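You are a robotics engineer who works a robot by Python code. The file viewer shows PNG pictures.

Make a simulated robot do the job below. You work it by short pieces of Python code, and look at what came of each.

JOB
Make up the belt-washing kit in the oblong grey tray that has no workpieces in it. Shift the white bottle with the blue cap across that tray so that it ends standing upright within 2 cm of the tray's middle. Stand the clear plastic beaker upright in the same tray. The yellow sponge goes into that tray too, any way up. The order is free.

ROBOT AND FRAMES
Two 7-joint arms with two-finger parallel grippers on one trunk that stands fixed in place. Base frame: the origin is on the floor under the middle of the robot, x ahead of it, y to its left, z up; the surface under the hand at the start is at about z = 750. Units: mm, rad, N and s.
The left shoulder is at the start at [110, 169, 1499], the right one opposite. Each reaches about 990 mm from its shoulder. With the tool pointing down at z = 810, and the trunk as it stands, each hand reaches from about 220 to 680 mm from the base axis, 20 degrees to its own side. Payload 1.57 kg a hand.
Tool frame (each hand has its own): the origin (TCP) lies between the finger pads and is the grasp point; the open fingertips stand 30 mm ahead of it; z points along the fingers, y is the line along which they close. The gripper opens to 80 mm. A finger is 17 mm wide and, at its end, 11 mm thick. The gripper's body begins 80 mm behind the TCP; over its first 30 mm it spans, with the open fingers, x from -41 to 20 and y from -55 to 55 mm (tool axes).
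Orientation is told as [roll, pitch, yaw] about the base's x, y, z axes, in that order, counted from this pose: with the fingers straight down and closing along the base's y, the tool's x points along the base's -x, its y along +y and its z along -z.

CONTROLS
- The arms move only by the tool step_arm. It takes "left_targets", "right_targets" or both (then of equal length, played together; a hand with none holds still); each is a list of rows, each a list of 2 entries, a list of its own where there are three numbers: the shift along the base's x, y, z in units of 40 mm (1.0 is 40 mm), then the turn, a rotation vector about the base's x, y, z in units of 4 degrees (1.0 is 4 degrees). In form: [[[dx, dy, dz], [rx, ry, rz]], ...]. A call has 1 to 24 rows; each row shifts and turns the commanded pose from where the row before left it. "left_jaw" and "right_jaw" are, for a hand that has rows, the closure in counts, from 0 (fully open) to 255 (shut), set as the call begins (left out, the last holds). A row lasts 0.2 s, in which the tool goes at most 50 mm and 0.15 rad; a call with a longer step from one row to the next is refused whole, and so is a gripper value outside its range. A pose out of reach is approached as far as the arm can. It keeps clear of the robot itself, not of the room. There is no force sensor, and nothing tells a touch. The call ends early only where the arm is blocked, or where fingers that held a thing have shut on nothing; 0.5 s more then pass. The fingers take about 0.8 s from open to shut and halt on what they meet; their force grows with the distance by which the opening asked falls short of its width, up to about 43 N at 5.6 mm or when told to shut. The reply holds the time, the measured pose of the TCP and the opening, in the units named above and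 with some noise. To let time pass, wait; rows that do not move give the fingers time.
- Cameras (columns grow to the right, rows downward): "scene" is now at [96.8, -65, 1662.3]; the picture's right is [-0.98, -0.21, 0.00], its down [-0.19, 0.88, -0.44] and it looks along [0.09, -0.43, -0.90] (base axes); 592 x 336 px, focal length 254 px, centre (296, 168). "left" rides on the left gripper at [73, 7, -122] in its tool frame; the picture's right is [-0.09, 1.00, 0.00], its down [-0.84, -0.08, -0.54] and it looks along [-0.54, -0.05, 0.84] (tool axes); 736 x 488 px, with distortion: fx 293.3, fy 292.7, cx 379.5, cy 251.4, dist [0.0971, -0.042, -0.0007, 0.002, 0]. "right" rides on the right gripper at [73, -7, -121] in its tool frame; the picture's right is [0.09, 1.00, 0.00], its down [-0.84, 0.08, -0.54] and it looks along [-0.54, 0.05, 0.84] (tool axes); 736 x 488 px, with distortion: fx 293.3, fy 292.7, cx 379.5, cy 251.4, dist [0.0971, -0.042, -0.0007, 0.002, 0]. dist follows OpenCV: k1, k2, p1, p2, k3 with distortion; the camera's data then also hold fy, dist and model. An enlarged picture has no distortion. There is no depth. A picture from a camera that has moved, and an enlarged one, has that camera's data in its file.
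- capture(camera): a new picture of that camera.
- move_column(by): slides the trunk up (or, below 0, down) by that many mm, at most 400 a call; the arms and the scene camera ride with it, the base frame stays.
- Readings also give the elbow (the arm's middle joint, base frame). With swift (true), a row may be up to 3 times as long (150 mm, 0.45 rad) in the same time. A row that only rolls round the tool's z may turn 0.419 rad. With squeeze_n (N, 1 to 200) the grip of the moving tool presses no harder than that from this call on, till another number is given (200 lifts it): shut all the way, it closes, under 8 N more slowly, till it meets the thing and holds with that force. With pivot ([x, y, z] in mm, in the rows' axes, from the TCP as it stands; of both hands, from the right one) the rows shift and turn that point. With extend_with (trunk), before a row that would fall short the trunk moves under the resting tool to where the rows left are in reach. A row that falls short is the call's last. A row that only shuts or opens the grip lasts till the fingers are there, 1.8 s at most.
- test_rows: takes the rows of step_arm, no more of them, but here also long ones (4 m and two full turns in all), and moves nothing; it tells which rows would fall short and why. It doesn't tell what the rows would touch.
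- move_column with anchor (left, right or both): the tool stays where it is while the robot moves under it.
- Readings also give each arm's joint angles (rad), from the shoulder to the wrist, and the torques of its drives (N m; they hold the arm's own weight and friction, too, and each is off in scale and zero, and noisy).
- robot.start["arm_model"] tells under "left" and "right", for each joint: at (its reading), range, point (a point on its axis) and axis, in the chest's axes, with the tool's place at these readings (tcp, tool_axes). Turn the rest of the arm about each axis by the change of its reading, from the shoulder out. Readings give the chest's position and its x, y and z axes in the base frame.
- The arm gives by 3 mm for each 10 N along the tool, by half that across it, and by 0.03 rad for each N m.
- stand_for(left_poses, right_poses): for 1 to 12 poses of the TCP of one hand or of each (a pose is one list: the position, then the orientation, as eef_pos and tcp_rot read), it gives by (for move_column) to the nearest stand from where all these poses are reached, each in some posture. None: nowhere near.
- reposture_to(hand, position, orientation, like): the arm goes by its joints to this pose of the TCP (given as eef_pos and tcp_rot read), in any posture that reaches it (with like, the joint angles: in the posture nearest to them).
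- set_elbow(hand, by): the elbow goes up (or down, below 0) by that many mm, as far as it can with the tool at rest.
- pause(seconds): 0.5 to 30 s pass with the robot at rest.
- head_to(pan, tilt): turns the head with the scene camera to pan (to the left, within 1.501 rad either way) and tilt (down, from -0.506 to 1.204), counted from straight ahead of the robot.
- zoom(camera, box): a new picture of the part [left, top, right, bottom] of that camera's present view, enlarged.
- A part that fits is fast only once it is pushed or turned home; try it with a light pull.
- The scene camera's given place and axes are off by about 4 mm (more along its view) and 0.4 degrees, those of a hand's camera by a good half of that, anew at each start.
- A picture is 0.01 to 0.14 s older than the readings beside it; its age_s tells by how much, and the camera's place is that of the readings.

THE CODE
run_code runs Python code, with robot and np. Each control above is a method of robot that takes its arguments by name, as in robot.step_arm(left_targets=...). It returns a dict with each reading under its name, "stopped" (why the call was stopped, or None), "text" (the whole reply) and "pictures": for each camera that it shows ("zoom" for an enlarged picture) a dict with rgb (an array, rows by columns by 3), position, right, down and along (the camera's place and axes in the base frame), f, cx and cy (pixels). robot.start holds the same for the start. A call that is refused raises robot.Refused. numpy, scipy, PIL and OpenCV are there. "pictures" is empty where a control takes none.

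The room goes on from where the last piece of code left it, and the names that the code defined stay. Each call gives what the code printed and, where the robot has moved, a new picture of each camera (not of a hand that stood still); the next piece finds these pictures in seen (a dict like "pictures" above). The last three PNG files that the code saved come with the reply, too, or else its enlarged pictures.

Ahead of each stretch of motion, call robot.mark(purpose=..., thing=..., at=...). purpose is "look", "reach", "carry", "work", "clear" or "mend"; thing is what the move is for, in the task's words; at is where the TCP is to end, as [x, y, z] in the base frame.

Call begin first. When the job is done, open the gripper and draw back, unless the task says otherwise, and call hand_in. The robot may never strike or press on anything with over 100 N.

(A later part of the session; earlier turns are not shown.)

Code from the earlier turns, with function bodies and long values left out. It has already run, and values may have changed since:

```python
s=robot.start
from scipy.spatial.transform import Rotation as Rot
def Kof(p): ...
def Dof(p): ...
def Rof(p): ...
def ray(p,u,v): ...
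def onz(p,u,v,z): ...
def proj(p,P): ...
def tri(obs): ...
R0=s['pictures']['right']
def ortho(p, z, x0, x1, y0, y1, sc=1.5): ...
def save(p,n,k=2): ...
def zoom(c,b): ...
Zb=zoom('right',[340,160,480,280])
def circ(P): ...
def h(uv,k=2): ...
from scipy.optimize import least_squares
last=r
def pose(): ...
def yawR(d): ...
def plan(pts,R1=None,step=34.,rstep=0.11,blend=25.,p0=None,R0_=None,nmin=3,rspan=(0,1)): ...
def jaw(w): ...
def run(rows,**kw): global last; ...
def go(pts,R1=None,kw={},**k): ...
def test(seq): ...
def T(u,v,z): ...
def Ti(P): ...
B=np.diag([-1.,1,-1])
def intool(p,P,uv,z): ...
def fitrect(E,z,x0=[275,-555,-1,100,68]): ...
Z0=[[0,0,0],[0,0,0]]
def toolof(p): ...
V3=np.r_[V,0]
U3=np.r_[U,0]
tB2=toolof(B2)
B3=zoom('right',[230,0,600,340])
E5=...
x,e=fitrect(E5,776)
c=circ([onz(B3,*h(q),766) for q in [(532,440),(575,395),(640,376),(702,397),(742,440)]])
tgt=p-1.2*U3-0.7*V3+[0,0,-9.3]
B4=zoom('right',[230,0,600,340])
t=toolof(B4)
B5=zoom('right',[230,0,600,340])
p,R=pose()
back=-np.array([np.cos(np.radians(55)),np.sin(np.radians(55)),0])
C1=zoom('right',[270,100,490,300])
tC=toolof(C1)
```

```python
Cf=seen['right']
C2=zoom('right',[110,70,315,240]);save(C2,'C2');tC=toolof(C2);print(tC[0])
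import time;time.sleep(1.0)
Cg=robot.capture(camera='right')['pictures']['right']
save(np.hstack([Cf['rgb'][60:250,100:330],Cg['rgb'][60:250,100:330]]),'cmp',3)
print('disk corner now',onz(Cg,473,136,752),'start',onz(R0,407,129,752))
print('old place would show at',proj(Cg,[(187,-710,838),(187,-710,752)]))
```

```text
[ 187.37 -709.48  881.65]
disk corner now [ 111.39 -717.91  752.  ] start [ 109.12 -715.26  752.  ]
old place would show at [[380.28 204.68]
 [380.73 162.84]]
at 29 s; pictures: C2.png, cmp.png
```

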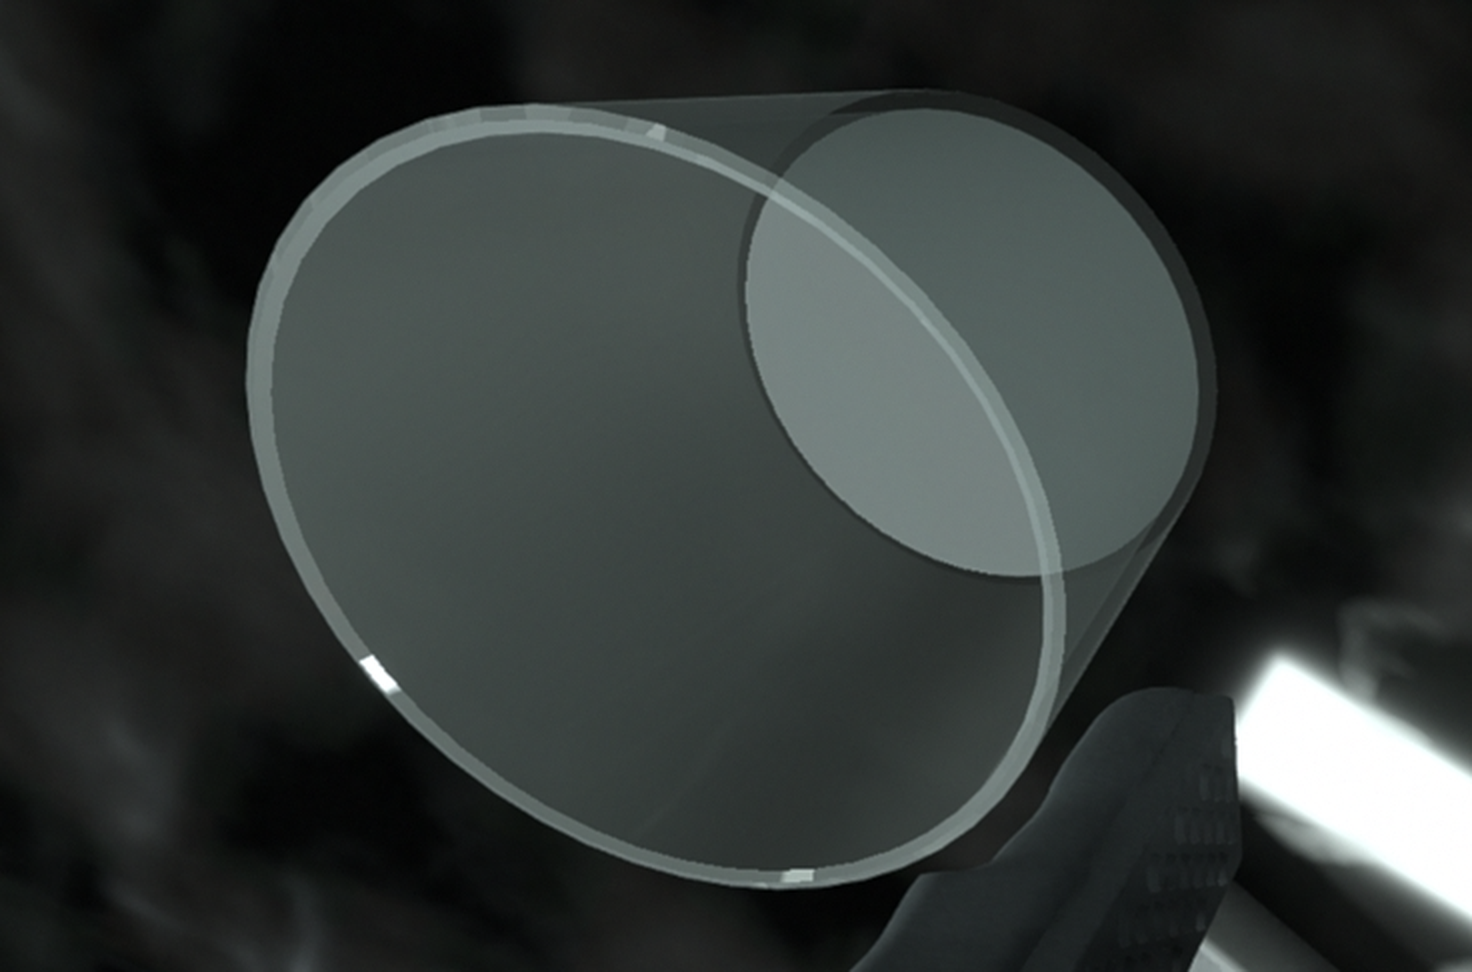

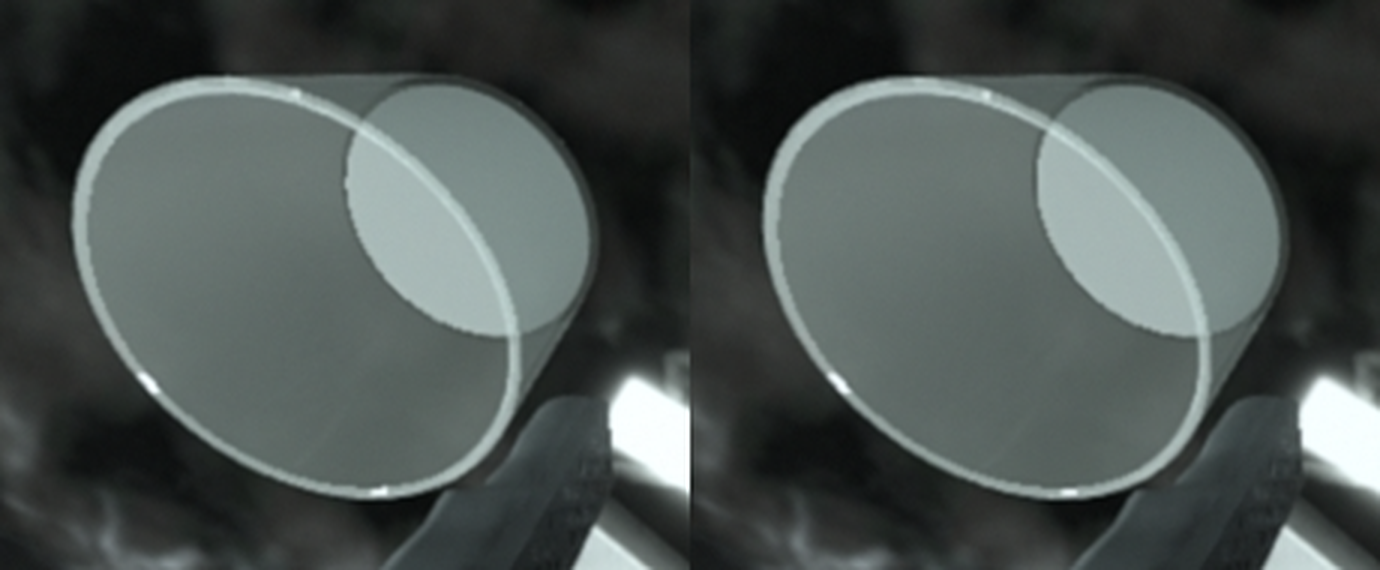

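```python
rin=[(272,385),(545,133),(1044,610),(795,870),(397,690),(772,196),(330,215),(985,790)]
rout=[(1066,620),(795,889),(385,690),(1000,805)]
bt=[(746,290),(925,109),(1198,395),(1025,576)]
for z in (834,837,840): print(z,circ([onz(C2,*h(q),z) for q in rin]),circ([onz(C2,*h(q),z) for q in rout]))
for z in (752,755): print(z,circ([onz(C2,*h(q),z) for q in bt]))
print('inner r earlier',circ([onz(Zb,*h(q),838) for q in [(430,595),(740,323),(1031,560),(715,846)]]))
for q in [(360,452),(367,590),(1106,517),(1072,640)]: print(intool(C1,tC,h(q),28))
test([((268,-745,880),yawR(75)),((268,-745,828),yawR(75)),((268,-745,870),yawR(75)),(T(61,-31,870),yawR(75)),(T(61,-31,830),yawR(75))])
```

```text
834 (array([ 282.09, -747.46]), np.float64(36.2840604365455), np.float64(0.19238954775786662)) (array([ 281.75, -746.87]), np.float64(37.86125797034805), np.float64(0.05199263046028191))
837 (array([ 280.17, -748.06]), np.float64(35.6388192906701), np.float64(0.1889682754207338)) (array([ 279.84, -747.49]), np.float64(37.18796944685053), np.float64(0.05106804307808495))
840 (array([ 278.25, -748.67]), np.float64(34.993578144795144), np.float64(0.18554700308360964)) (array([ 277.93, -748.11]), np.float64(36.51468092338309), np.float64(0.050143455695853274))
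752 (array([ 280.37, -748.01]), np.float64(30.50116103107733), np.float64(0.010968731596321418))
755 (array([ 279.1 , -748.41]), np.float64(30.13616907616796), np.float64(0.010837474337473554))
inner r earlier (array([ 186.6 , -709.61]), np.float64(35.23115972172813), np.float64(0.06536590227863867))
[  9.52 -41.75  28.  ]
[ -7.35 -41.72  28.  ]
[ 9.54 40.87 28.  ]
[-6.28 40.53 28.  ]
right hand would fall short: row 1, 2, 3 (row 1: the arm can't take that pose from this posture; short by 40.0 mm and 0.0 rad; another posture of the arm reaches the last pose; with extend_with the robot looks for a place from which the rows are in reach)
at 29 s; pictures: scene
```

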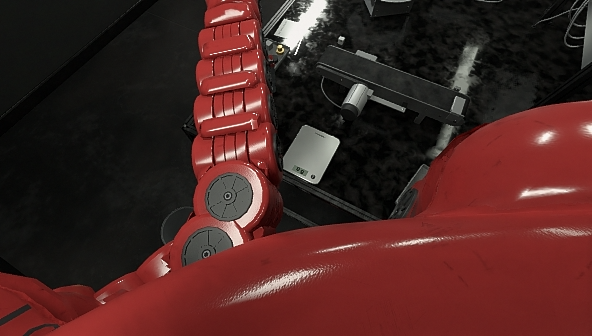

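```python
for y in (60,50,40):
    print(y);test([((279,-748.3,878),yawR(y)),((279,-748.3,826),yawR(y)),((279,-748.3,870),yawR(y)),(T(61,-31,870),yawR(75)),(T(61,-31,828),yawR(75)),(T(61,-31,960),yawR(75))])
```

```text
60
right hand would fall short: row 1, 2, 3 (row 1: the arm can't take that pose from this posture; short by 51.0 mm and 0.14 rad; another posture of the arm reaches the last pose; with extend_with the robot looks for a place from which the rows are in reach)
50
right hand would fall short: row 1, 2, 3, 6 (row 1: the arm can't take that pose from this posture; short by 52.0 mm and 0.227 rad; another posture of the arm reaches the last pose; with extend_with the robot looks for a place from which the rows are in reach)
40
right hand would fall short: row 1, 2, 3, 4 (row 1: the arm can't take that pose from this posture; short by 50.0 mm and 0.314 rad; another posture of the arm reaches the last pose; with extend_with the robot looks for a place from which the rows are in reach)
at 29 s; pictures: scene
```

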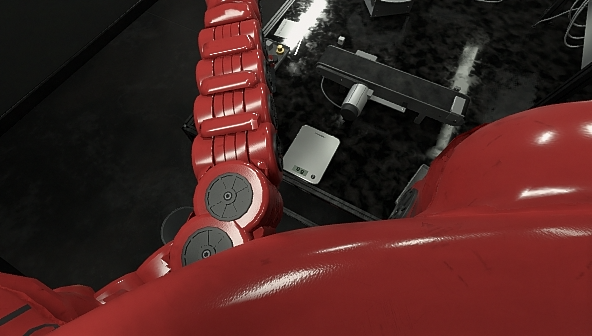

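```python
for y in (75,55):
    print(robot.stand_for(right_poses=[[279,-748.3,z,0,0,np.radians(y)] for z in (878,826)]+[list(T(61,-31,z))+[0,0,np.radians(75)] for z in (828,950)])['text'])
am=s['arm_model']['right']
def fk(q,chest=None):
    P=np.array(am['tcp'],float);M=np.array(am['tool_axes']).T;pts=[np.array(p,float) for p in am['point']]
    for i in range(6,-1,-1):
        Rm=Rot.from_rotvec(np.array(am['axis'][i])*(q[i]-am['at'][i])).as_matrix();c=np.array(am['point'][i])
        P=c+Rm@(P-c);M=Rm@M
        for j in range(i+1,7): pts[j]=c+Rm@(pts[j]-c)
    CA=np.array(last['chest axes']).T;cp=np.array(last['chest position']) if chest is None else chest
    return cp+CA@P,Rot.from_matrix(CA@M@B),[cp+CA@p for p in pts]
q0=np.array(last['right_joint angles']);f=fk(q0);print(f[0],f[1].as_euler('xyz',degrees=True),f[2][3],last['right_elbow'])
lo,hi=np.array(am['range']).T
def ik(P,R,q0,dz=0):
    ch=np.array(last['chest position'])+[0,0,dz]
    def res(q):
        p,r,_=fk(q,ch);return np.r_[p-P,300*(r*R.inv()).as_rotvec(),0.5*(q-q0)]
    o=least_squares(res,np.clip(q0,lo+1e-3,hi-1e-3),bounds=(lo,hi));return o.x,np.linalg.norm(o.fun[:6])
for dz in (0,-60,-120):
  for y in (75,55):
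    for z in (878,826): print(dz,y,z,ik(np.array([279,-748.3,z]),yawR(y),q0,dz))
```

```text
by: None
by: None
[ 187.82 -710.09  883.67] [-0.47  0.13 75.11] [ 183.58 -529.52 1199.76] [179.8, -523.0, 1193.8]
0 75 878 (array([ 1.17,  0.36,  0.06,  0.11,  0.05, -0.5 , -2.58]), np.float64(30.386398752723824))
0 75 826 (array([ 1.17,  0.33,  0.06,  0.11,  0.06, -0.46, -2.58]), np.float64(49.918130399548836))
0 55 878 (array([ 1.17,  0.36,  0.06,  0.11,  0.05, -0.5 , -2.24]), np.float64(30.394436401421054))
0 55 826 (array([ 1.17,  0.33,  0.06,  0.11,  0.06, -0.46, -2.23]), np.float64(49.92577957702586))
-60 75 878 (array([ 1.18,  0.4 ,  0.06,  0.11,  0.04, -0.54, -2.59]), np.float64(12.614763417606007))
-60 75 826 (array([ 1.17,  0.37,  0.06,  0.11,  0.05, -0.5 , -2.58]), np.float64(27.718972240623966))
-60 55 878 (array([ 1.18,  0.4 ,  0.06,  0.11,  0.04, -0.54, -2.24]), np.float64(12.623130191198172))
-60 55 826 (array([ 1.17,  0.37,  0.06,  0.11,  0.05, -0.5 , -2.24]), np.float64(27.727060923224496))
-120 75 878 (array([ 1.17,  0.43,  0.06,  0.11,  0.04, -0.59, -2.59]), np.float64(0.07898345744013593))
-120 75 826 (array([ 1.18,  0.4 ,  0.06,  0.11,  0.04, -0.55, -2.59]), np.float64(10.637766724375513))
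-120 55 878 (array([ 1.17,  0.43,  0.06,  0.11,  0.04, -0.59, -2.24]), np.float64(0.08863440850224795))
-120 55 826 (array([ 1.18,  0.4 ,  0.06,  0.11,  0.04, -0.55, -2.24]), np.float64(10.646168244612298))
at 29 s; pictures: scene
```

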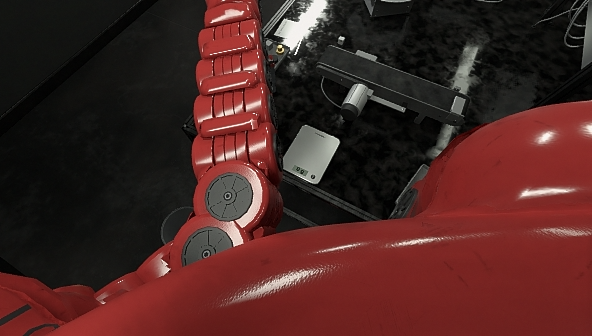

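```python
a=np.radians(75)
print(robot.stand_for(right_poses=[[279,-748.3,z,0,0,a] for z in (878,828)])['text'])
print(robot.stand_for(right_poses=[[279,-748.3,z,0,0,a] for z in (878,828)]+[list(T(61,-31,z))+[0,0,a] for z in (830,880)])['text'])
for dz in (-170,-200,-230):
    q=q0
    for P in [(186.6,-711.7,880.6),(279,-748.3,878),(279,-748.3,828),T(61,-31,870),T(61,-31,830),T(61,-31,900),T(61,-31,950)]:
        q,e=ik(np.array(P),yawR(75),q,dz);print(dz,np.round(P),q,round(e,1),fk(q,np.array(last['chest position'])+[0,0,dz])[2][3].round())
```

```text
by: -300.0
by: None
-170 [ 187. -712.  881.] [ 0.59  0.4   0.59  0.13  0.35 -0.64 -2.93] 0.0 [ 197. -506. 1104.]
-170 [ 279. -748.  878.] [ 0.93  0.46  0.24  0.12  0.1  -0.62 -2.68] 0.0 [ 238. -547. 1112.]
-170 [ 279. -748.  828.] [ 1.17  0.43  0.06  0.11  0.03 -0.59 -2.59] 0.1 [ 222. -555. 1085.]
-170 [ 284. -624.  870.] [ 1.15  0.61  0.01 -0.24 -0.01 -0.3  -2.48] 0.0 [ 246. -533. 1266.]
-170 [ 284. -624.  830.] [ 1.15  0.58  0.01 -0.23 -0.01 -0.28 -2.48] 0.0 [ 250. -543. 1232.]
-170 [ 284. -624.  900.] [ 1.15  0.64  0.01 -0.25 -0.01 -0.31 -2.48] 0.0 [ 242. -525. 1291.]
-170 [ 284. -624.  950.] [ 2.06  0.65 -0.59 -0.04  0.34 -0.52 -2.21] 0.0 [ 166. -474. 1245.]
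-200 [ 187. -712.  881.] [ 0.6   0.41  0.6   0.16  0.35 -0.68 -2.91] 0.0 [ 194. -506. 1079.]
-200 [ 279. -748.  878.] [ 0.89  0.47  0.26  0.13  0.08 -0.65 -2.69] 0.0 [ 241. -546. 1097.]
-200 [ 279. -748.  828.] [ 0.97  0.45  0.21  0.12  0.09 -0.61 -2.66] 0.0 [ 235. -549. 1072.]
-200 [ 284. -624.  870.] [ 0.29  0.65  0.63 -0.1  -0.36 -0.44 -2.74] 1.0 [ 262. -462. 1209.]
-200 [ 284. -624.  830.] [ 0.35  0.59  0.6  -0.11 -0.21 -0.4  -2.77] 0.0 [ 268. -474. 1186.]
-200 [ 284. -624.  900.] [ 0.26  0.65  0.63 -0.06 -0.36 -0.5  -2.77] 12.9 [ 270. -457. 1209.]
-200 [ 284. -624.  950.] [ 0.21  0.65  0.63  0.01 -0.37 -0.59 -2.82] 23.1 [ 284. -449. 1209.]
-230 [ 187. -712.  881.] [ 0.57  0.46  0.59  0.14  0.19 -0.68 -2.98] 0.0 [ 207. -507. 1079.]
-230 [ 279. -748.  878.] [ 0.88  0.5   0.27  0.12  0.05 -0.66 -2.71] 0.0 [ 244. -545. 1089.]
-230 [ 279. -748.  828.] [ 0.91  0.47  0.25  0.11  0.08 -0.62 -2.69] 0.0 [ 240. -547. 1064.]
-230 [ 284. -624.  870.] [ 0.26  0.65  0.63 -0.06 -0.36 -0.5  -2.77] 12.9 [ 270. -457. 1179.]
-230 [ 284. -624.  830.] [ 0.3   0.63  0.63 -0.1  -0.33 -0.43 -2.75] 0.0 [ 263. -463. 1173.]
-230 [ 284. -624.  900.] [ 0.23  0.65  0.63 -0.01 -0.36 -0.56 -2.8 ] 20.5 [ 279. -452. 1179.]
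-230 [ 284. -624.  950.] [ 0.19  0.65  0.63  0.06 -0.39 -0.65 -2.86] 23.3 [ 292. -444. 1179.]
at 29 s; pictures: scene
```

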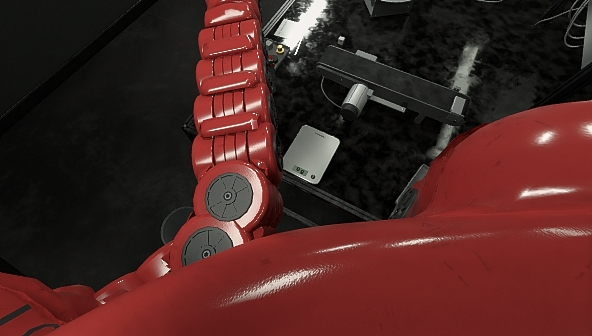

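```python
def leanR(y,l): return yawR(y)*Rot.from_euler('y',l,degrees=True)
G=np.array([279,-748.3,838.5])
for y,l in ((82,16),(82,19),(82,22)):
    R=leanR(y,l);up=R.apply([0,0,1]);g=G+13*up;pl=T(61,-31,841)+13*up
    print(y,l,'up',up,'tcp',g)
    seq=[g+[0,0,38],g,g+[0,0,40],pl+[0,0,38],pl,pl+[0,0,110]]
    test([(P,R) for P in seq]);q=q0
    for P in seq:
        q,e=ik(P,R,q);print('   ',q,round(e,1))
    M=R.as_matrix()@B;c=pl+M@[-41,0,-80];print('   body corner',Ti(c),c[2])
```

```text
82 16 up [0.04 0.27 0.96] tcp [ 279.5  -744.75  851.  ]
every row is in reach
    [ 0.73  0.34  0.32  0.09  0.2  -0.41 -2.73] 0.0
    [ 1.11  0.33  0.05  0.11 -0.09 -0.4  -2.6 ] 0.8
    [ 1.13  0.29  0.05  0.24 -0.08 -0.53 -2.63] 0.0
    [ 1.12  0.16 -0.07  0.45 -0.33 -0.68 -2.68] 0.0
    [ 1.14  0.15 -0.08  0.42 -0.32 -0.63 -2.65] 0.0
    [ 1.33  0.19 -0.36  0.45 -0.91 -0.68 -3.  ] 3.4
   body corner [11.54 11.24] 919.0962061337666
82 19 up [0.05 0.32 0.95] tcp [ 279.59 -744.11  850.79]
every row is in reach
    [ 0.67  0.36  0.35  0.05  0.19 -0.36 -2.75] 0.0
    [ 0.86  0.32  0.21  0.11  0.08 -0.38 -2.64] 0.0
    [ 0.82  0.4   0.25 -0.01  0.03 -0.3  -2.71] 0.0
    [ 0.56  0.46  0.37 -0.21 -0.05 -0.1  -2.67] 0.0
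    [ 0.63  0.42  0.3  -0.19  0.02 -0.1  -2.65] 0.0
    [ 0.35  0.54  0.55 -0.21 -0.32 -0.15 -2.61] 0.0
   body corner [ 8.5  13.84] 915.5849331979931
82 22 up [0.05 0.37 0.93] tcp [ 279.68 -743.48  850.55]
every row is in reach
    [ 0.63  0.37  0.36  0.02  0.17 -0.31 -2.76] 0.0
    [ 0.75  0.31  0.28  0.09  0.14 -0.35 -2.64] 0.0
    [ 0.71  0.39  0.32 -0.01  0.09 -0.29 -2.73] 0.0
    [ 0.47  0.45  0.43 -0.21  0.01 -0.08 -2.73] 0.0
    [ 0.55  0.42  0.35 -0.19  0.08 -0.08 -2.7 ] 0.0
    [ 0.21  0.53  0.63 -0.19 -0.26 -0.15 -2.69] 0.0
   body corner [ 5.6  16.31] 911.8692281446588
at 29 s; pictures: scene
```

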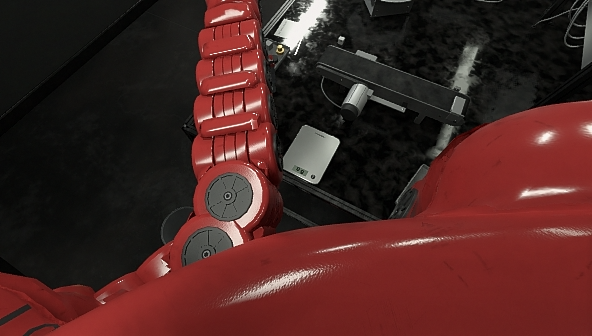

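```python
RB=leanR(82,18);up=RB.apply([0,0,1]);g=G+14*up+[-0.5,-0.7,-1.3]
robot.mark(purpose="reach",thing="clear plastic beaker",at=g.tolist())
hv=g+32*up
go([(235,-724,890),hv],RB,step=24,rstep=0.08,blend=50)
D1=zoom('right',[270,100,490,300]);save(D1,'D1');tD=toolof(D1);print(hv,tD[0],tD[1].as_euler('xyz',degrees=True),RB.as_euler('xyz',degrees=True))
```

```text
7 rows; stopped None t 30.7 pos [280.6, -733.2, 880.8] rot [ 0.11 17.65 81.76] w 80.1 
 q [0.799, 0.26, 0.284, 0.194, 0.239, -0.456, -2.608] tq [-0.03, 13.15, 4.62, 2.8, -0.44, 0.11, 0.02] chest [3.8, -2.4, 1413.9]
[ 280.48 -734.92  880.95] [ 280.68 -732.46  882.37] [-0.06 17.77 81.55] [ 0. 18. 82.]
at 31 s; pictures: scene, right, D1.png
```

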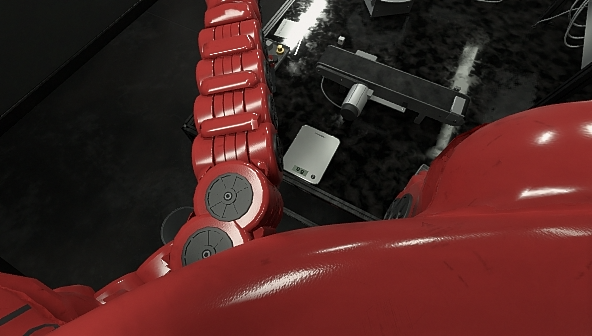

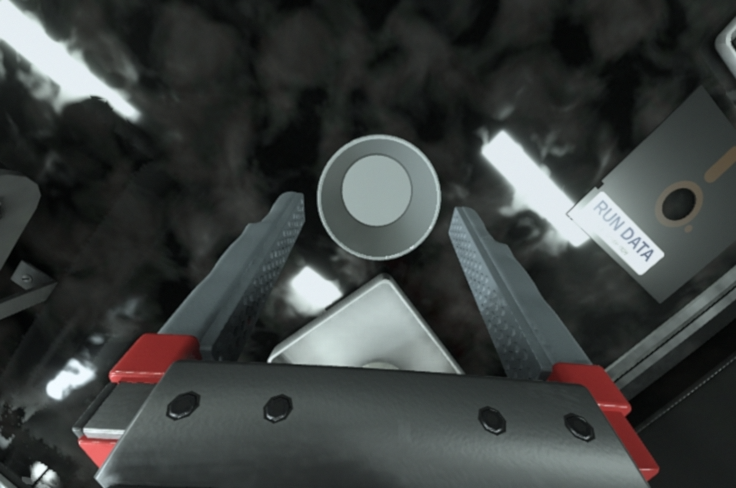

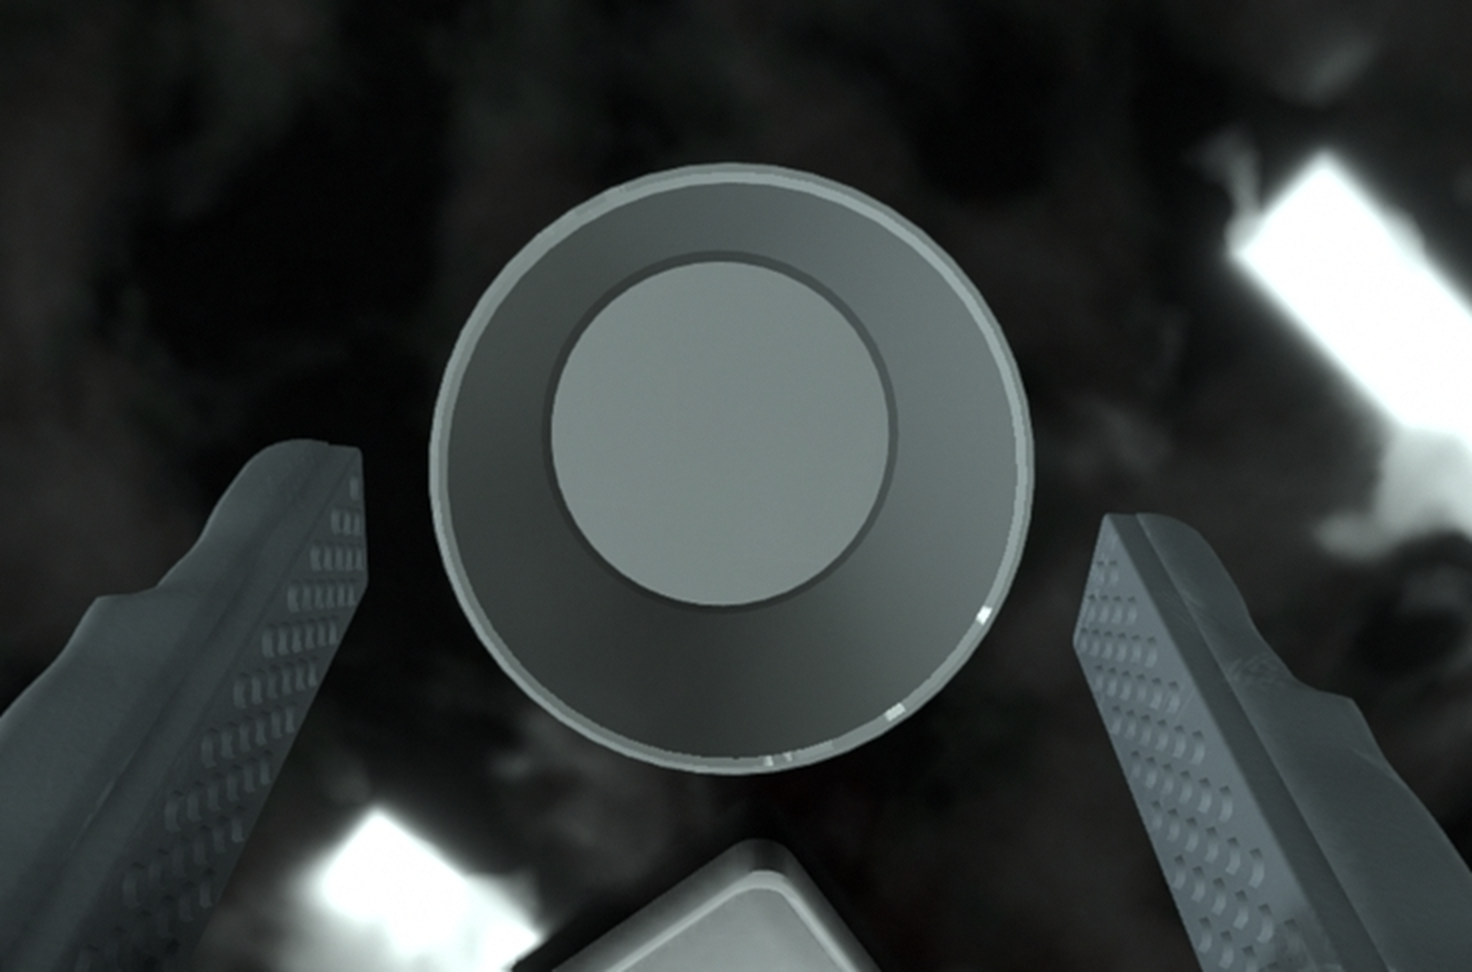

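```python
MD=tD[1].as_matrix()@B
for z in (836,838.5,841):
    c=circ([onz(D1,*h(q),z) for q in [(447,468),(732,183),(1017,468),(732,758)]]);c2=circ([onz(D1,*h(q),z) for q in [(429,468),(732,163),(1034,468),(732,775)]])
    print(z,c,c2[1],'in tool',MD.T@(np.r_[c[0],z]-tD[0]))
print(circ([onz(D1,*h(q),754) for q in [(551,433),(720,261),(889,433),(720,605)]]))
for q in [(360,452),(367,590),(1106,517),(1072,640)]: print(intool(D1,tD,h(q),28))
```

```text
836 (array([ 278.54, -747.75]), np.float64(35.74813641161229), np.float64(0.050200191797722435)) 37.989649347119446 in tool [ 0.55 -0.08 48.87]
838.5 (array([ 278.59, -747.99]), np.float64(35.26216392096528), np.float64(0.04951775308376778)) 37.473204956868685 in tool [ 1.54 -0.17 46.56]
841 (array([ 278.65, -748.24]), np.float64(34.77619143033216), np.float64(0.048835314369855554)) 36.95676056660897 in tool [ 2.52 -0.27 44.25]
(array([ 278.54, -748.26]), np.float64(30.428748919670102), np.float64(0.018238743488160094))
[  9.53 -41.75  28.  ]
[ -7.35 -41.72  28.  ]
[ 9.54 40.87 28.  ]
[-6.28 40.54 28.  ]
at 31 s; pictures: none, as the robot has not moved
```

```python
p,R=pose();tgt=p+MD@[0.2,0.3,33.3]
robot.mark(purpose="reach",thing="clear plastic beaker",at=tgt.tolist())
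go([tgt],R,step=10)
D2=zoom('right',[270,130,490,330]);save(D2,'D2');t2=toolof(D2);print(t2[0],(t2[1].as_matrix()@B).T@(np.array([278.6,-748,838.5])-t2[0]))
if last['stopped'] is None and np.linalg.norm(pose()[0]-tgt)<3.5:
    run([Z0],right_jaw=255,squeeze_n=12)
D3=zoom('right',[270,130,490,330]);save(D3,'D3');t3=toolof(D3);print(t3[0])
```

```text
6 rows; stopped None t 32.6 pos [278.4, -743.7, 848.3] rot [ 0.11 17.7  81.76] w 80.1 
 q [0.806, 0.314, 0.257, 0.087, 0.161, -0.363, -2.677] tq [0.11, 13.6, 3.71, 3.38, -0.31, 0.22, 0.0] chest [3.9, -3.9, 1413.7]
[ 279.35 -743.1   851.31] [ 0.83  0.04 13.71]
1 rows; stopped None t 33.6 pos [276.5, -743.0, 848.7] rot [-0.23 17.99 81.7 ] w 73.1 
 q [0.805, 0.305, 0.262, 0.099, 0.176, -0.367, -2.672] tq [0.72, 10.34, 3.28, 1.5, -0.33, -0.57, -0.07] chest [3.7, -3.4, 1413.8]
[ 278.26 -742.34  849.63]
at 34 s; pictures: scene, right, D2.png, D3.png
```

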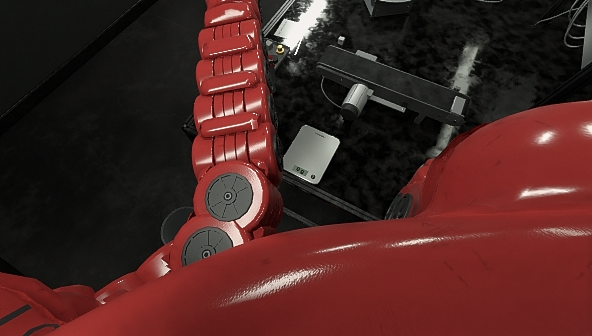

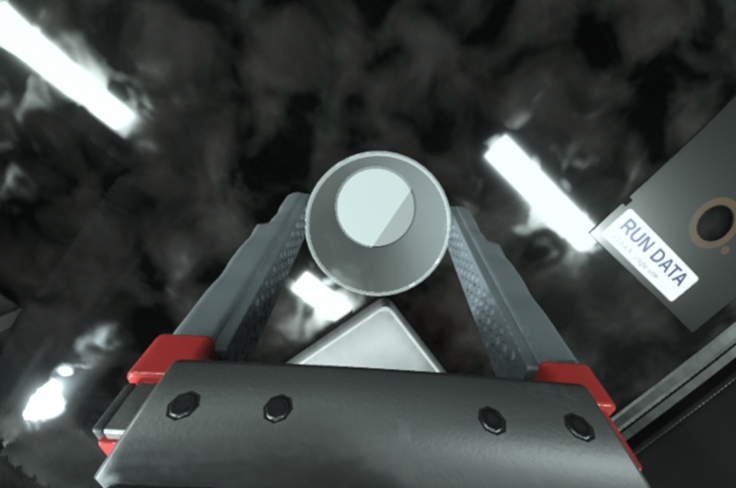

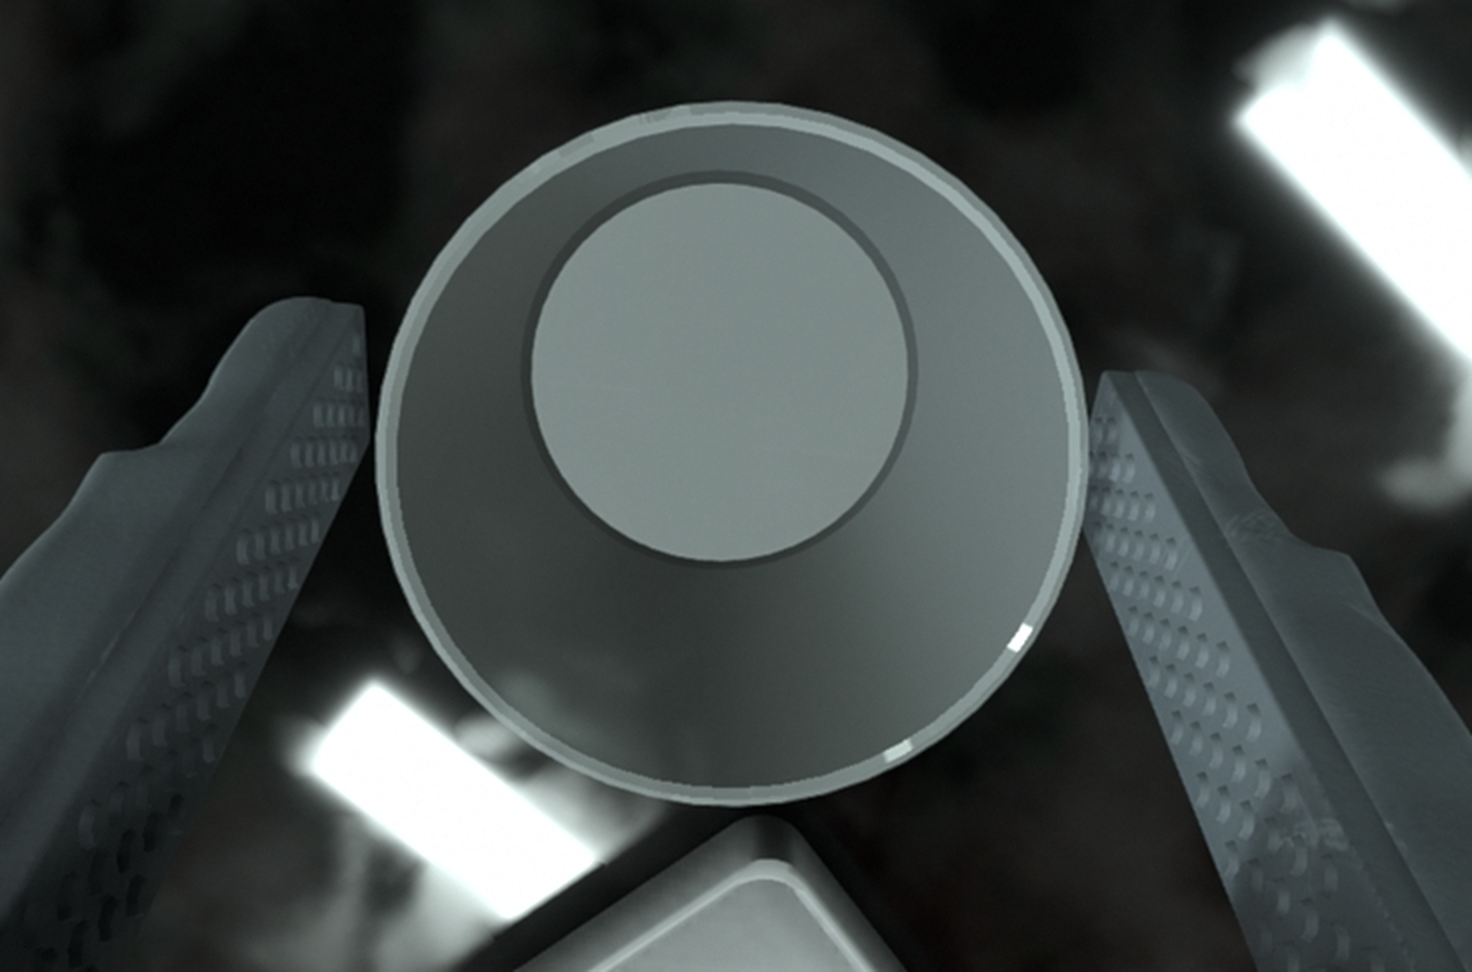

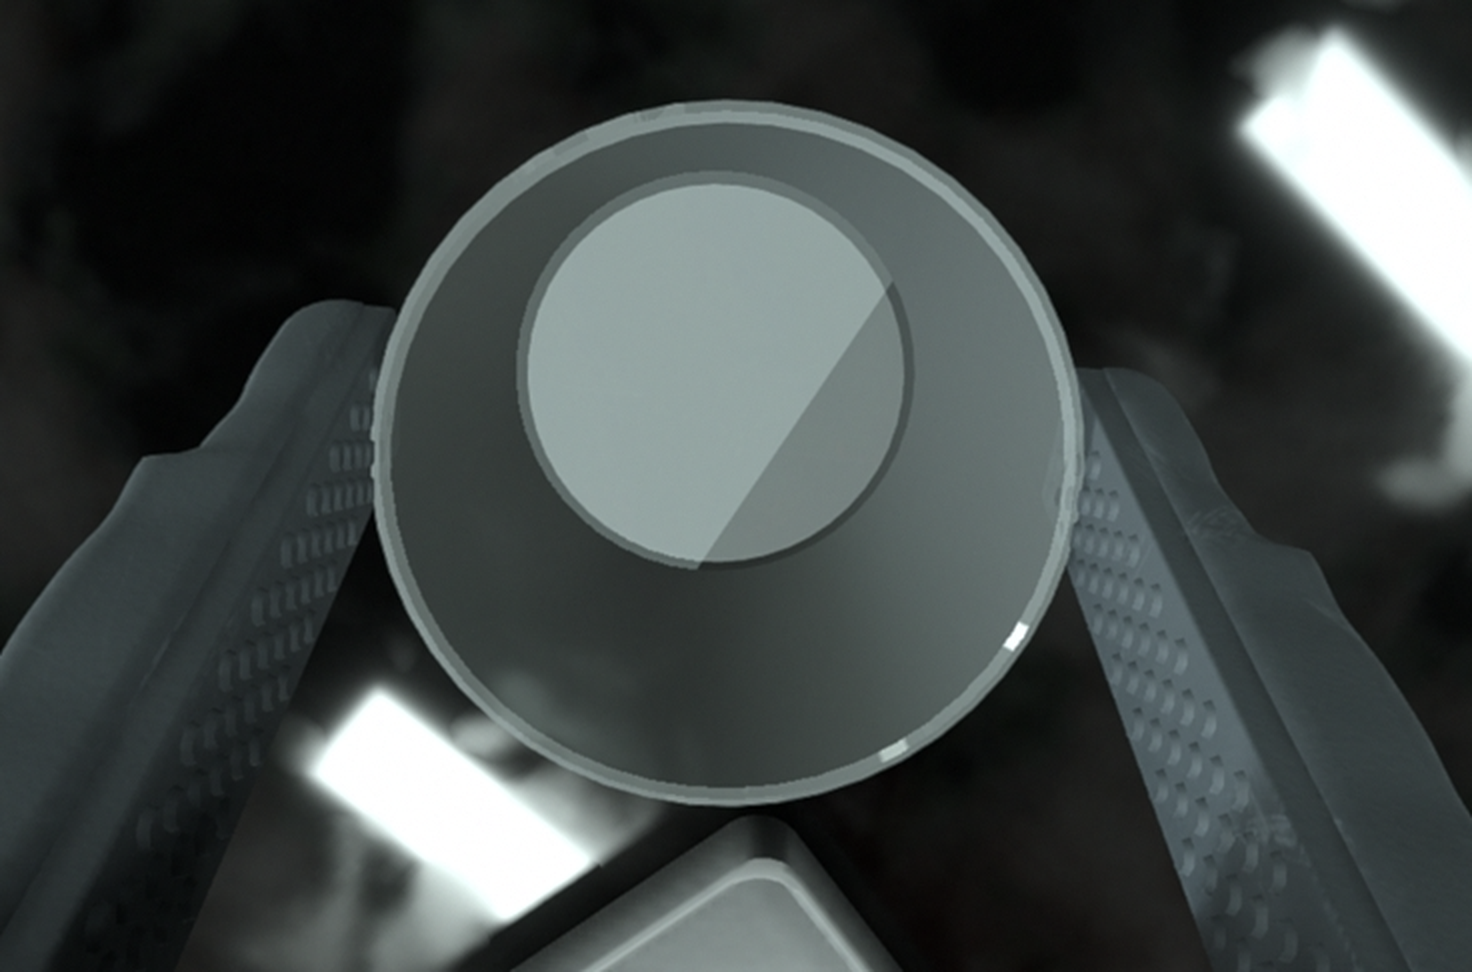

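```python
pg,Rg=pose()
rin3=[(391,455),(727,124),(1062,455),(727,787)];bt3=[(527,372),(716,184),(905,372),(716,562)]
c=circ([onz(D3,*h(q),838) for q in rin3]);cb=circ([onz(D3,*h(q),753.5) for q in bt3]);print(c,cb)
print('tray corner edges',[Ti(onz(D3,*h(q),776)) for q in [(575,968),(735,866),(795,870),(875,968)]])
d=T(62,-32,0)-np.r_[c[0],0];tgt=pg+d
robot.mark(purpose="carry",thing="clear plastic beaker",at=(tgt+[0,0,2]).tolist())
go([pg+[0,3,46],tgt+[0,-6,46],tgt+[0,0,36]],Rg,blend=25,step=20)
G1=zoom('right',[230,90,530,370]);save(G1,'G1');tG=toolof(G1);print(tG[0],tG[1].as_euler('xyz',degrees=True))
```

```text
(array([ 278.29, -747.35]), np.float64(35.19264349388328), np.float64(0.01446027131498932)) (array([ 278.39, -747.74]), np.float64(30.482040229000816), np.float64(0.06858729768166925))
tray corner edges [array([101.23, -29.02]), array([100.45, -60.53]), array([ 94.17, -67.86]), array([ 72.07, -68.35])]
11 rows; stopped None t 36.9 pos [283.4, -620.4, 884.8] rot [-0.11 17.93 81.53] w 73.1 
 q [0.873, 0.101, 0.278, 0.424, 0.332, -0.59, -2.3] tq [0.05, 11.53, 4.18, 3.98, -0.49, 0.29, -0.07] chest [3.6, -3.4, 1413.7]
[ 283.62 -620.05  884.68] [-0.31 18.07 81.52]
at 37 s; pictures: scene, right, G1.png
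```

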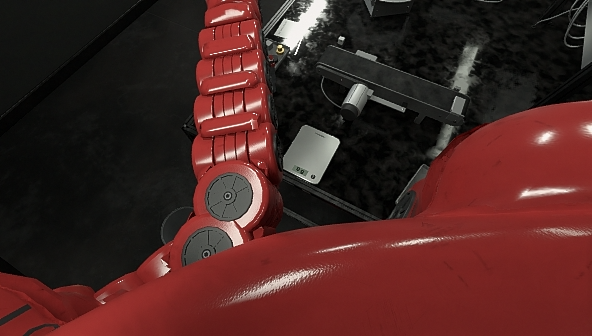

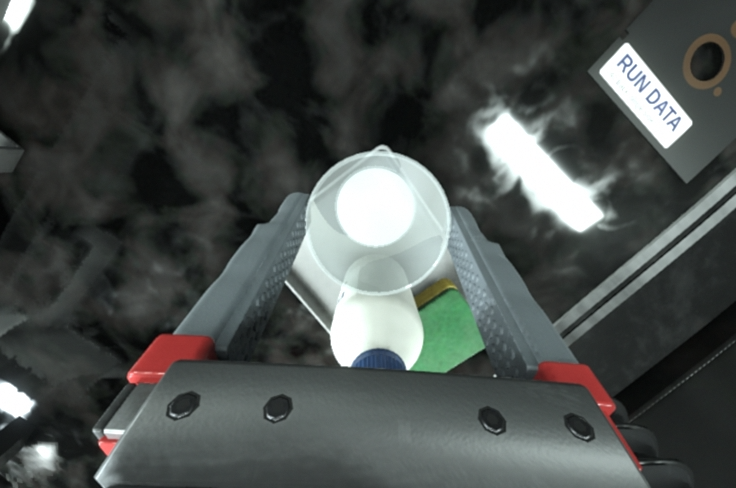

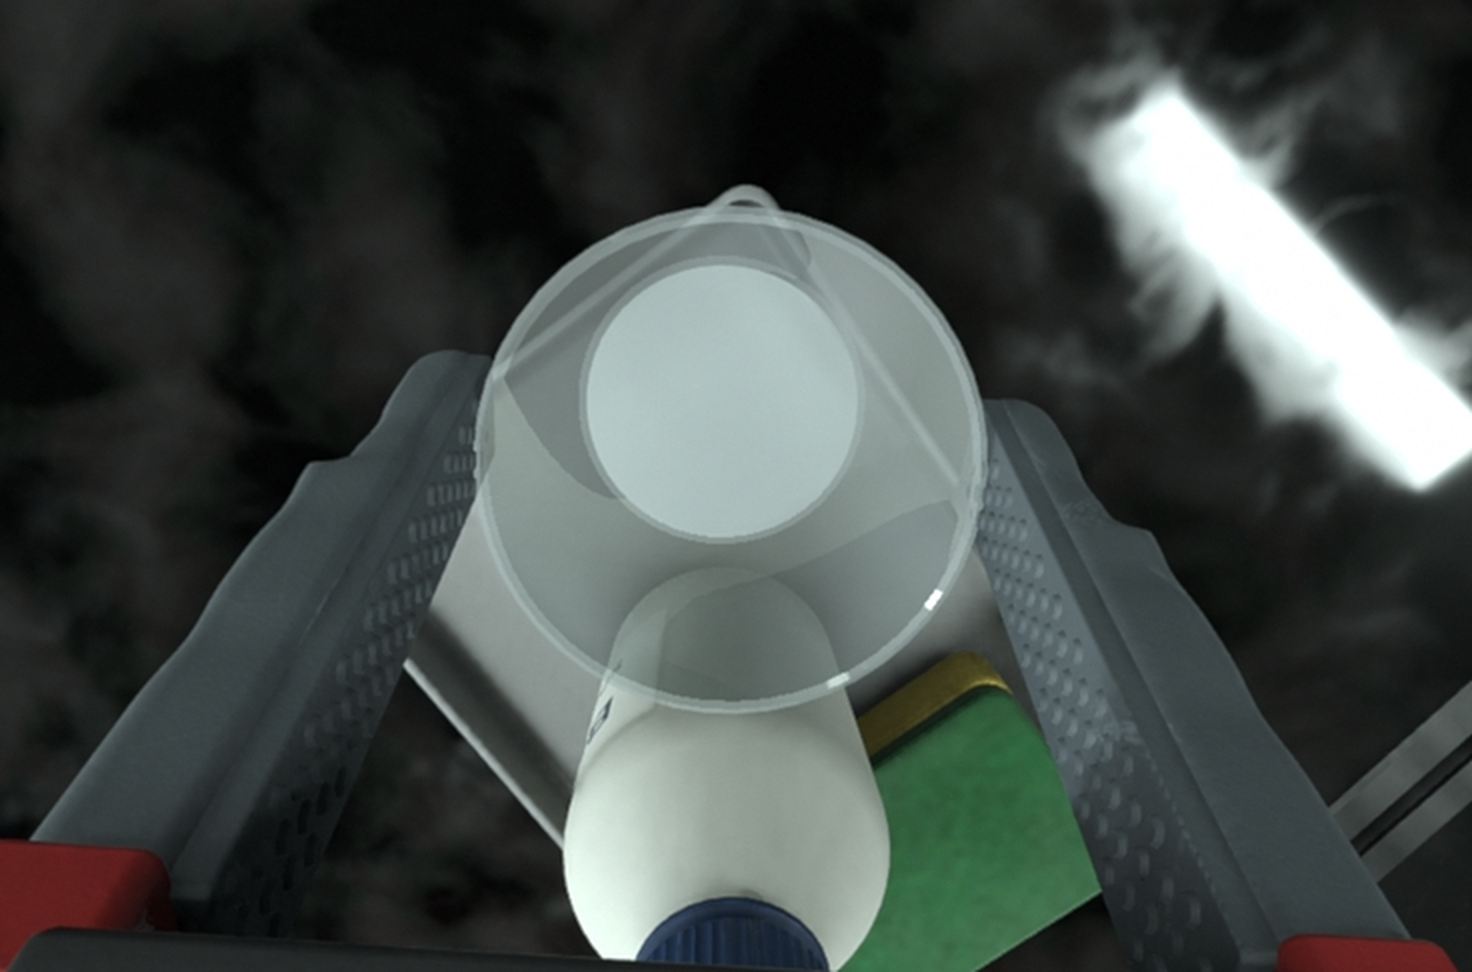

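```python
dz=tG[0][2]-t3[0][2]+0.5;print(dz)
cb=circ([onz(G1,*h(q),753.5+dz) for q in [(586,402),(722,265),(858,402),(722,538)]]);cr=circ([onz(G1,*h(q),838+dz) for q in [(489,460),(731,221),(973,460),(731,700)]])
print('bottom',cb,Ti(cb[0]),'rim',cr,Ti(cr[0]))
print('tray outer',[Ti(onz(G1,*h(q),776)) for q in [(722,194),(530,345),(772,197),(955,465),(405,668),(562,845)]])
c=circ([onz(G1,*h(q),851) for q in [(564,850),(577,915),(606,958),(866,935),(889,850)]]);print('bottle shoulder',c,Ti(c[0]))
c=circ([onz(G1,*h(q),758) for q in [(618,635),(660,586),(722,567),(785,585),(828,635)]]);print('bottle foot',c,Ti(c[0]))
```

```text
35.55121445981217
bottom (array([ 283.81, -625.69]), np.float64(30.419710289124005), np.float64(0.017482819669139303)) [ 62.7  -32.22] rim (array([ 283.48, -625.38]), np.float64(35.12327117676742), np.float64(0.007179380635280352)) [ 62.26 -32.34]
tray outer [array([ 99.85, -59.28]), array([99.  , -3.64]), array([ 92.77, -68.05]), array([ 16.98, -68.59]), array([55.21, 71.35]), array([-7.09, 70.58])]
bottle shoulder (array([ 288.34, -548.04]), np.float64(30.166516892562516), np.float64(0.14379685340246567)) [-0.36 13.32]
bottle foot (array([ 287.9 , -549.27]), np.float64(30.536070463414088), np.float64(0.06734839444344762)) [ 0.44 12.29]
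at 37 s; pictures: none, as the robot has not moved
```

```python
p,R=pose();sh=-3.0*U3+3.4*V3;tgt=p+sh+[0,0,-33.5]
robot.mark(purpose="carry",thing="clear plastic beaker",at=tgt.tolist())
go([p+sh+[0,0,-12],tgt],R,step=8,blend=6)
G2=zoom('right',[230,90,530,370]);save(G2,'G2');tG2=toolof(G2);print(tG2[0],tG2[1].as_euler('xyz',degrees=True))
```

```text
7 rows; stopped None t 38.5 pos [284.9, -617.7, 852.5] rot [-0.11 17.93 81.53] w 73.1 
 q [0.826, 0.094, 0.274, 0.394, 0.309, -0.55, -2.292] tq [0.01, 7.2, 3.83, 1.51, -0.48, -0.41, -0.02] chest [2.4, -2.6, 1413.3]
[ 285.91 -617.41  853.97] [-0.37 18.09 81.4 ]
at 39 s; pictures: scene, right, G2.png
```

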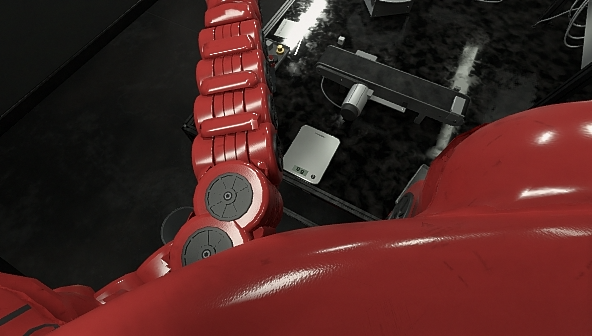

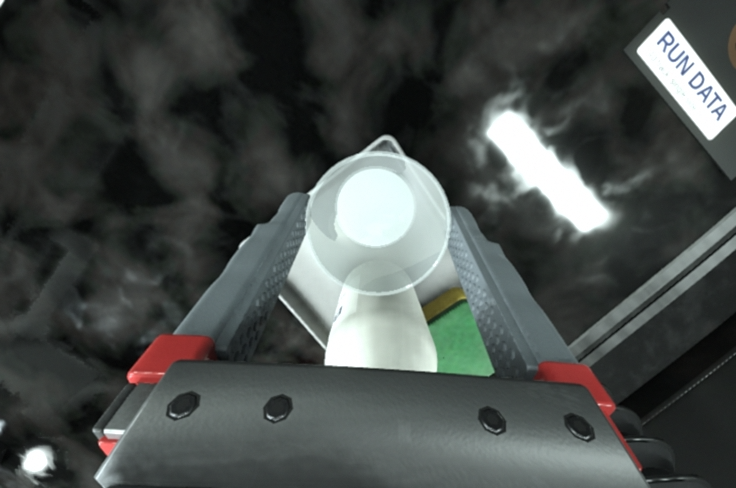

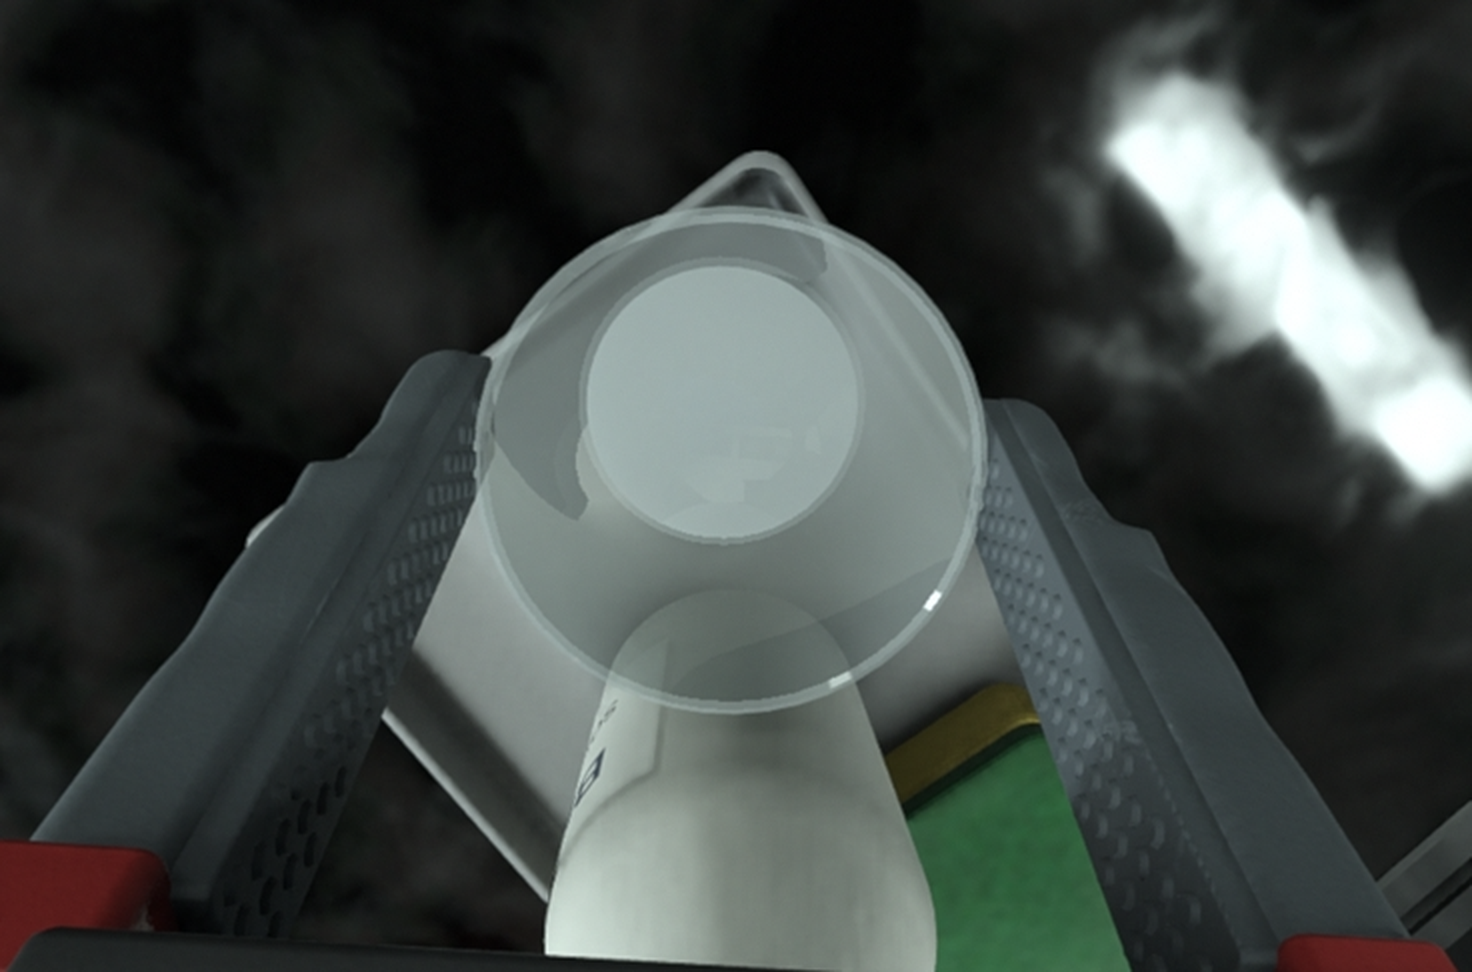

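```python
p,R=pose();tgt=p+[0,0,150]
rows=plan([tgt],R,step=26);print(robot.test_rows(right_targets=rows)['text'])
robot.mark(purpose="clear",thing="clear plastic beaker",at=tgt.tolist())
run([Z0],right_jaw=0)
assert last['right_grip_width']>79
run(rows)
H1=zoom('right',[250,120,520,370]);save(H1,'H1');tH=toolof(H1);print(tH[0])
```

```text
every row is in reach
1 rows; stopped None t 39.2 pos [284.2, -618.0, 851.2] rot [-0.23 18.11 81.76] w 80.2 
 q [0.822, 0.094, 0.274, 0.393, 0.307, -0.548, -2.292] tq [0.7, 10.05, 4.21, 2.81, -0.5, 0.13, -0.06] chest [2.4, -2.6, 1413.2]
9 rows; stopped None t 41.4 pos [284.4, -617.6, 1001.5] rot [-0.23 18.11 81.76] w 80.2 
 q [0.887, 0.141, 0.476, 0.492, 0.82, -0.686, -2.089] tq [-0.33, 10.4, 3.9, 1.85, -0.59, 0.03, -0.06] chest [2.9, -2.9, 1414.9]
[ 286.16 -618.01 1003.08]
at 41 s; pictures: scene, right, H1.png
```

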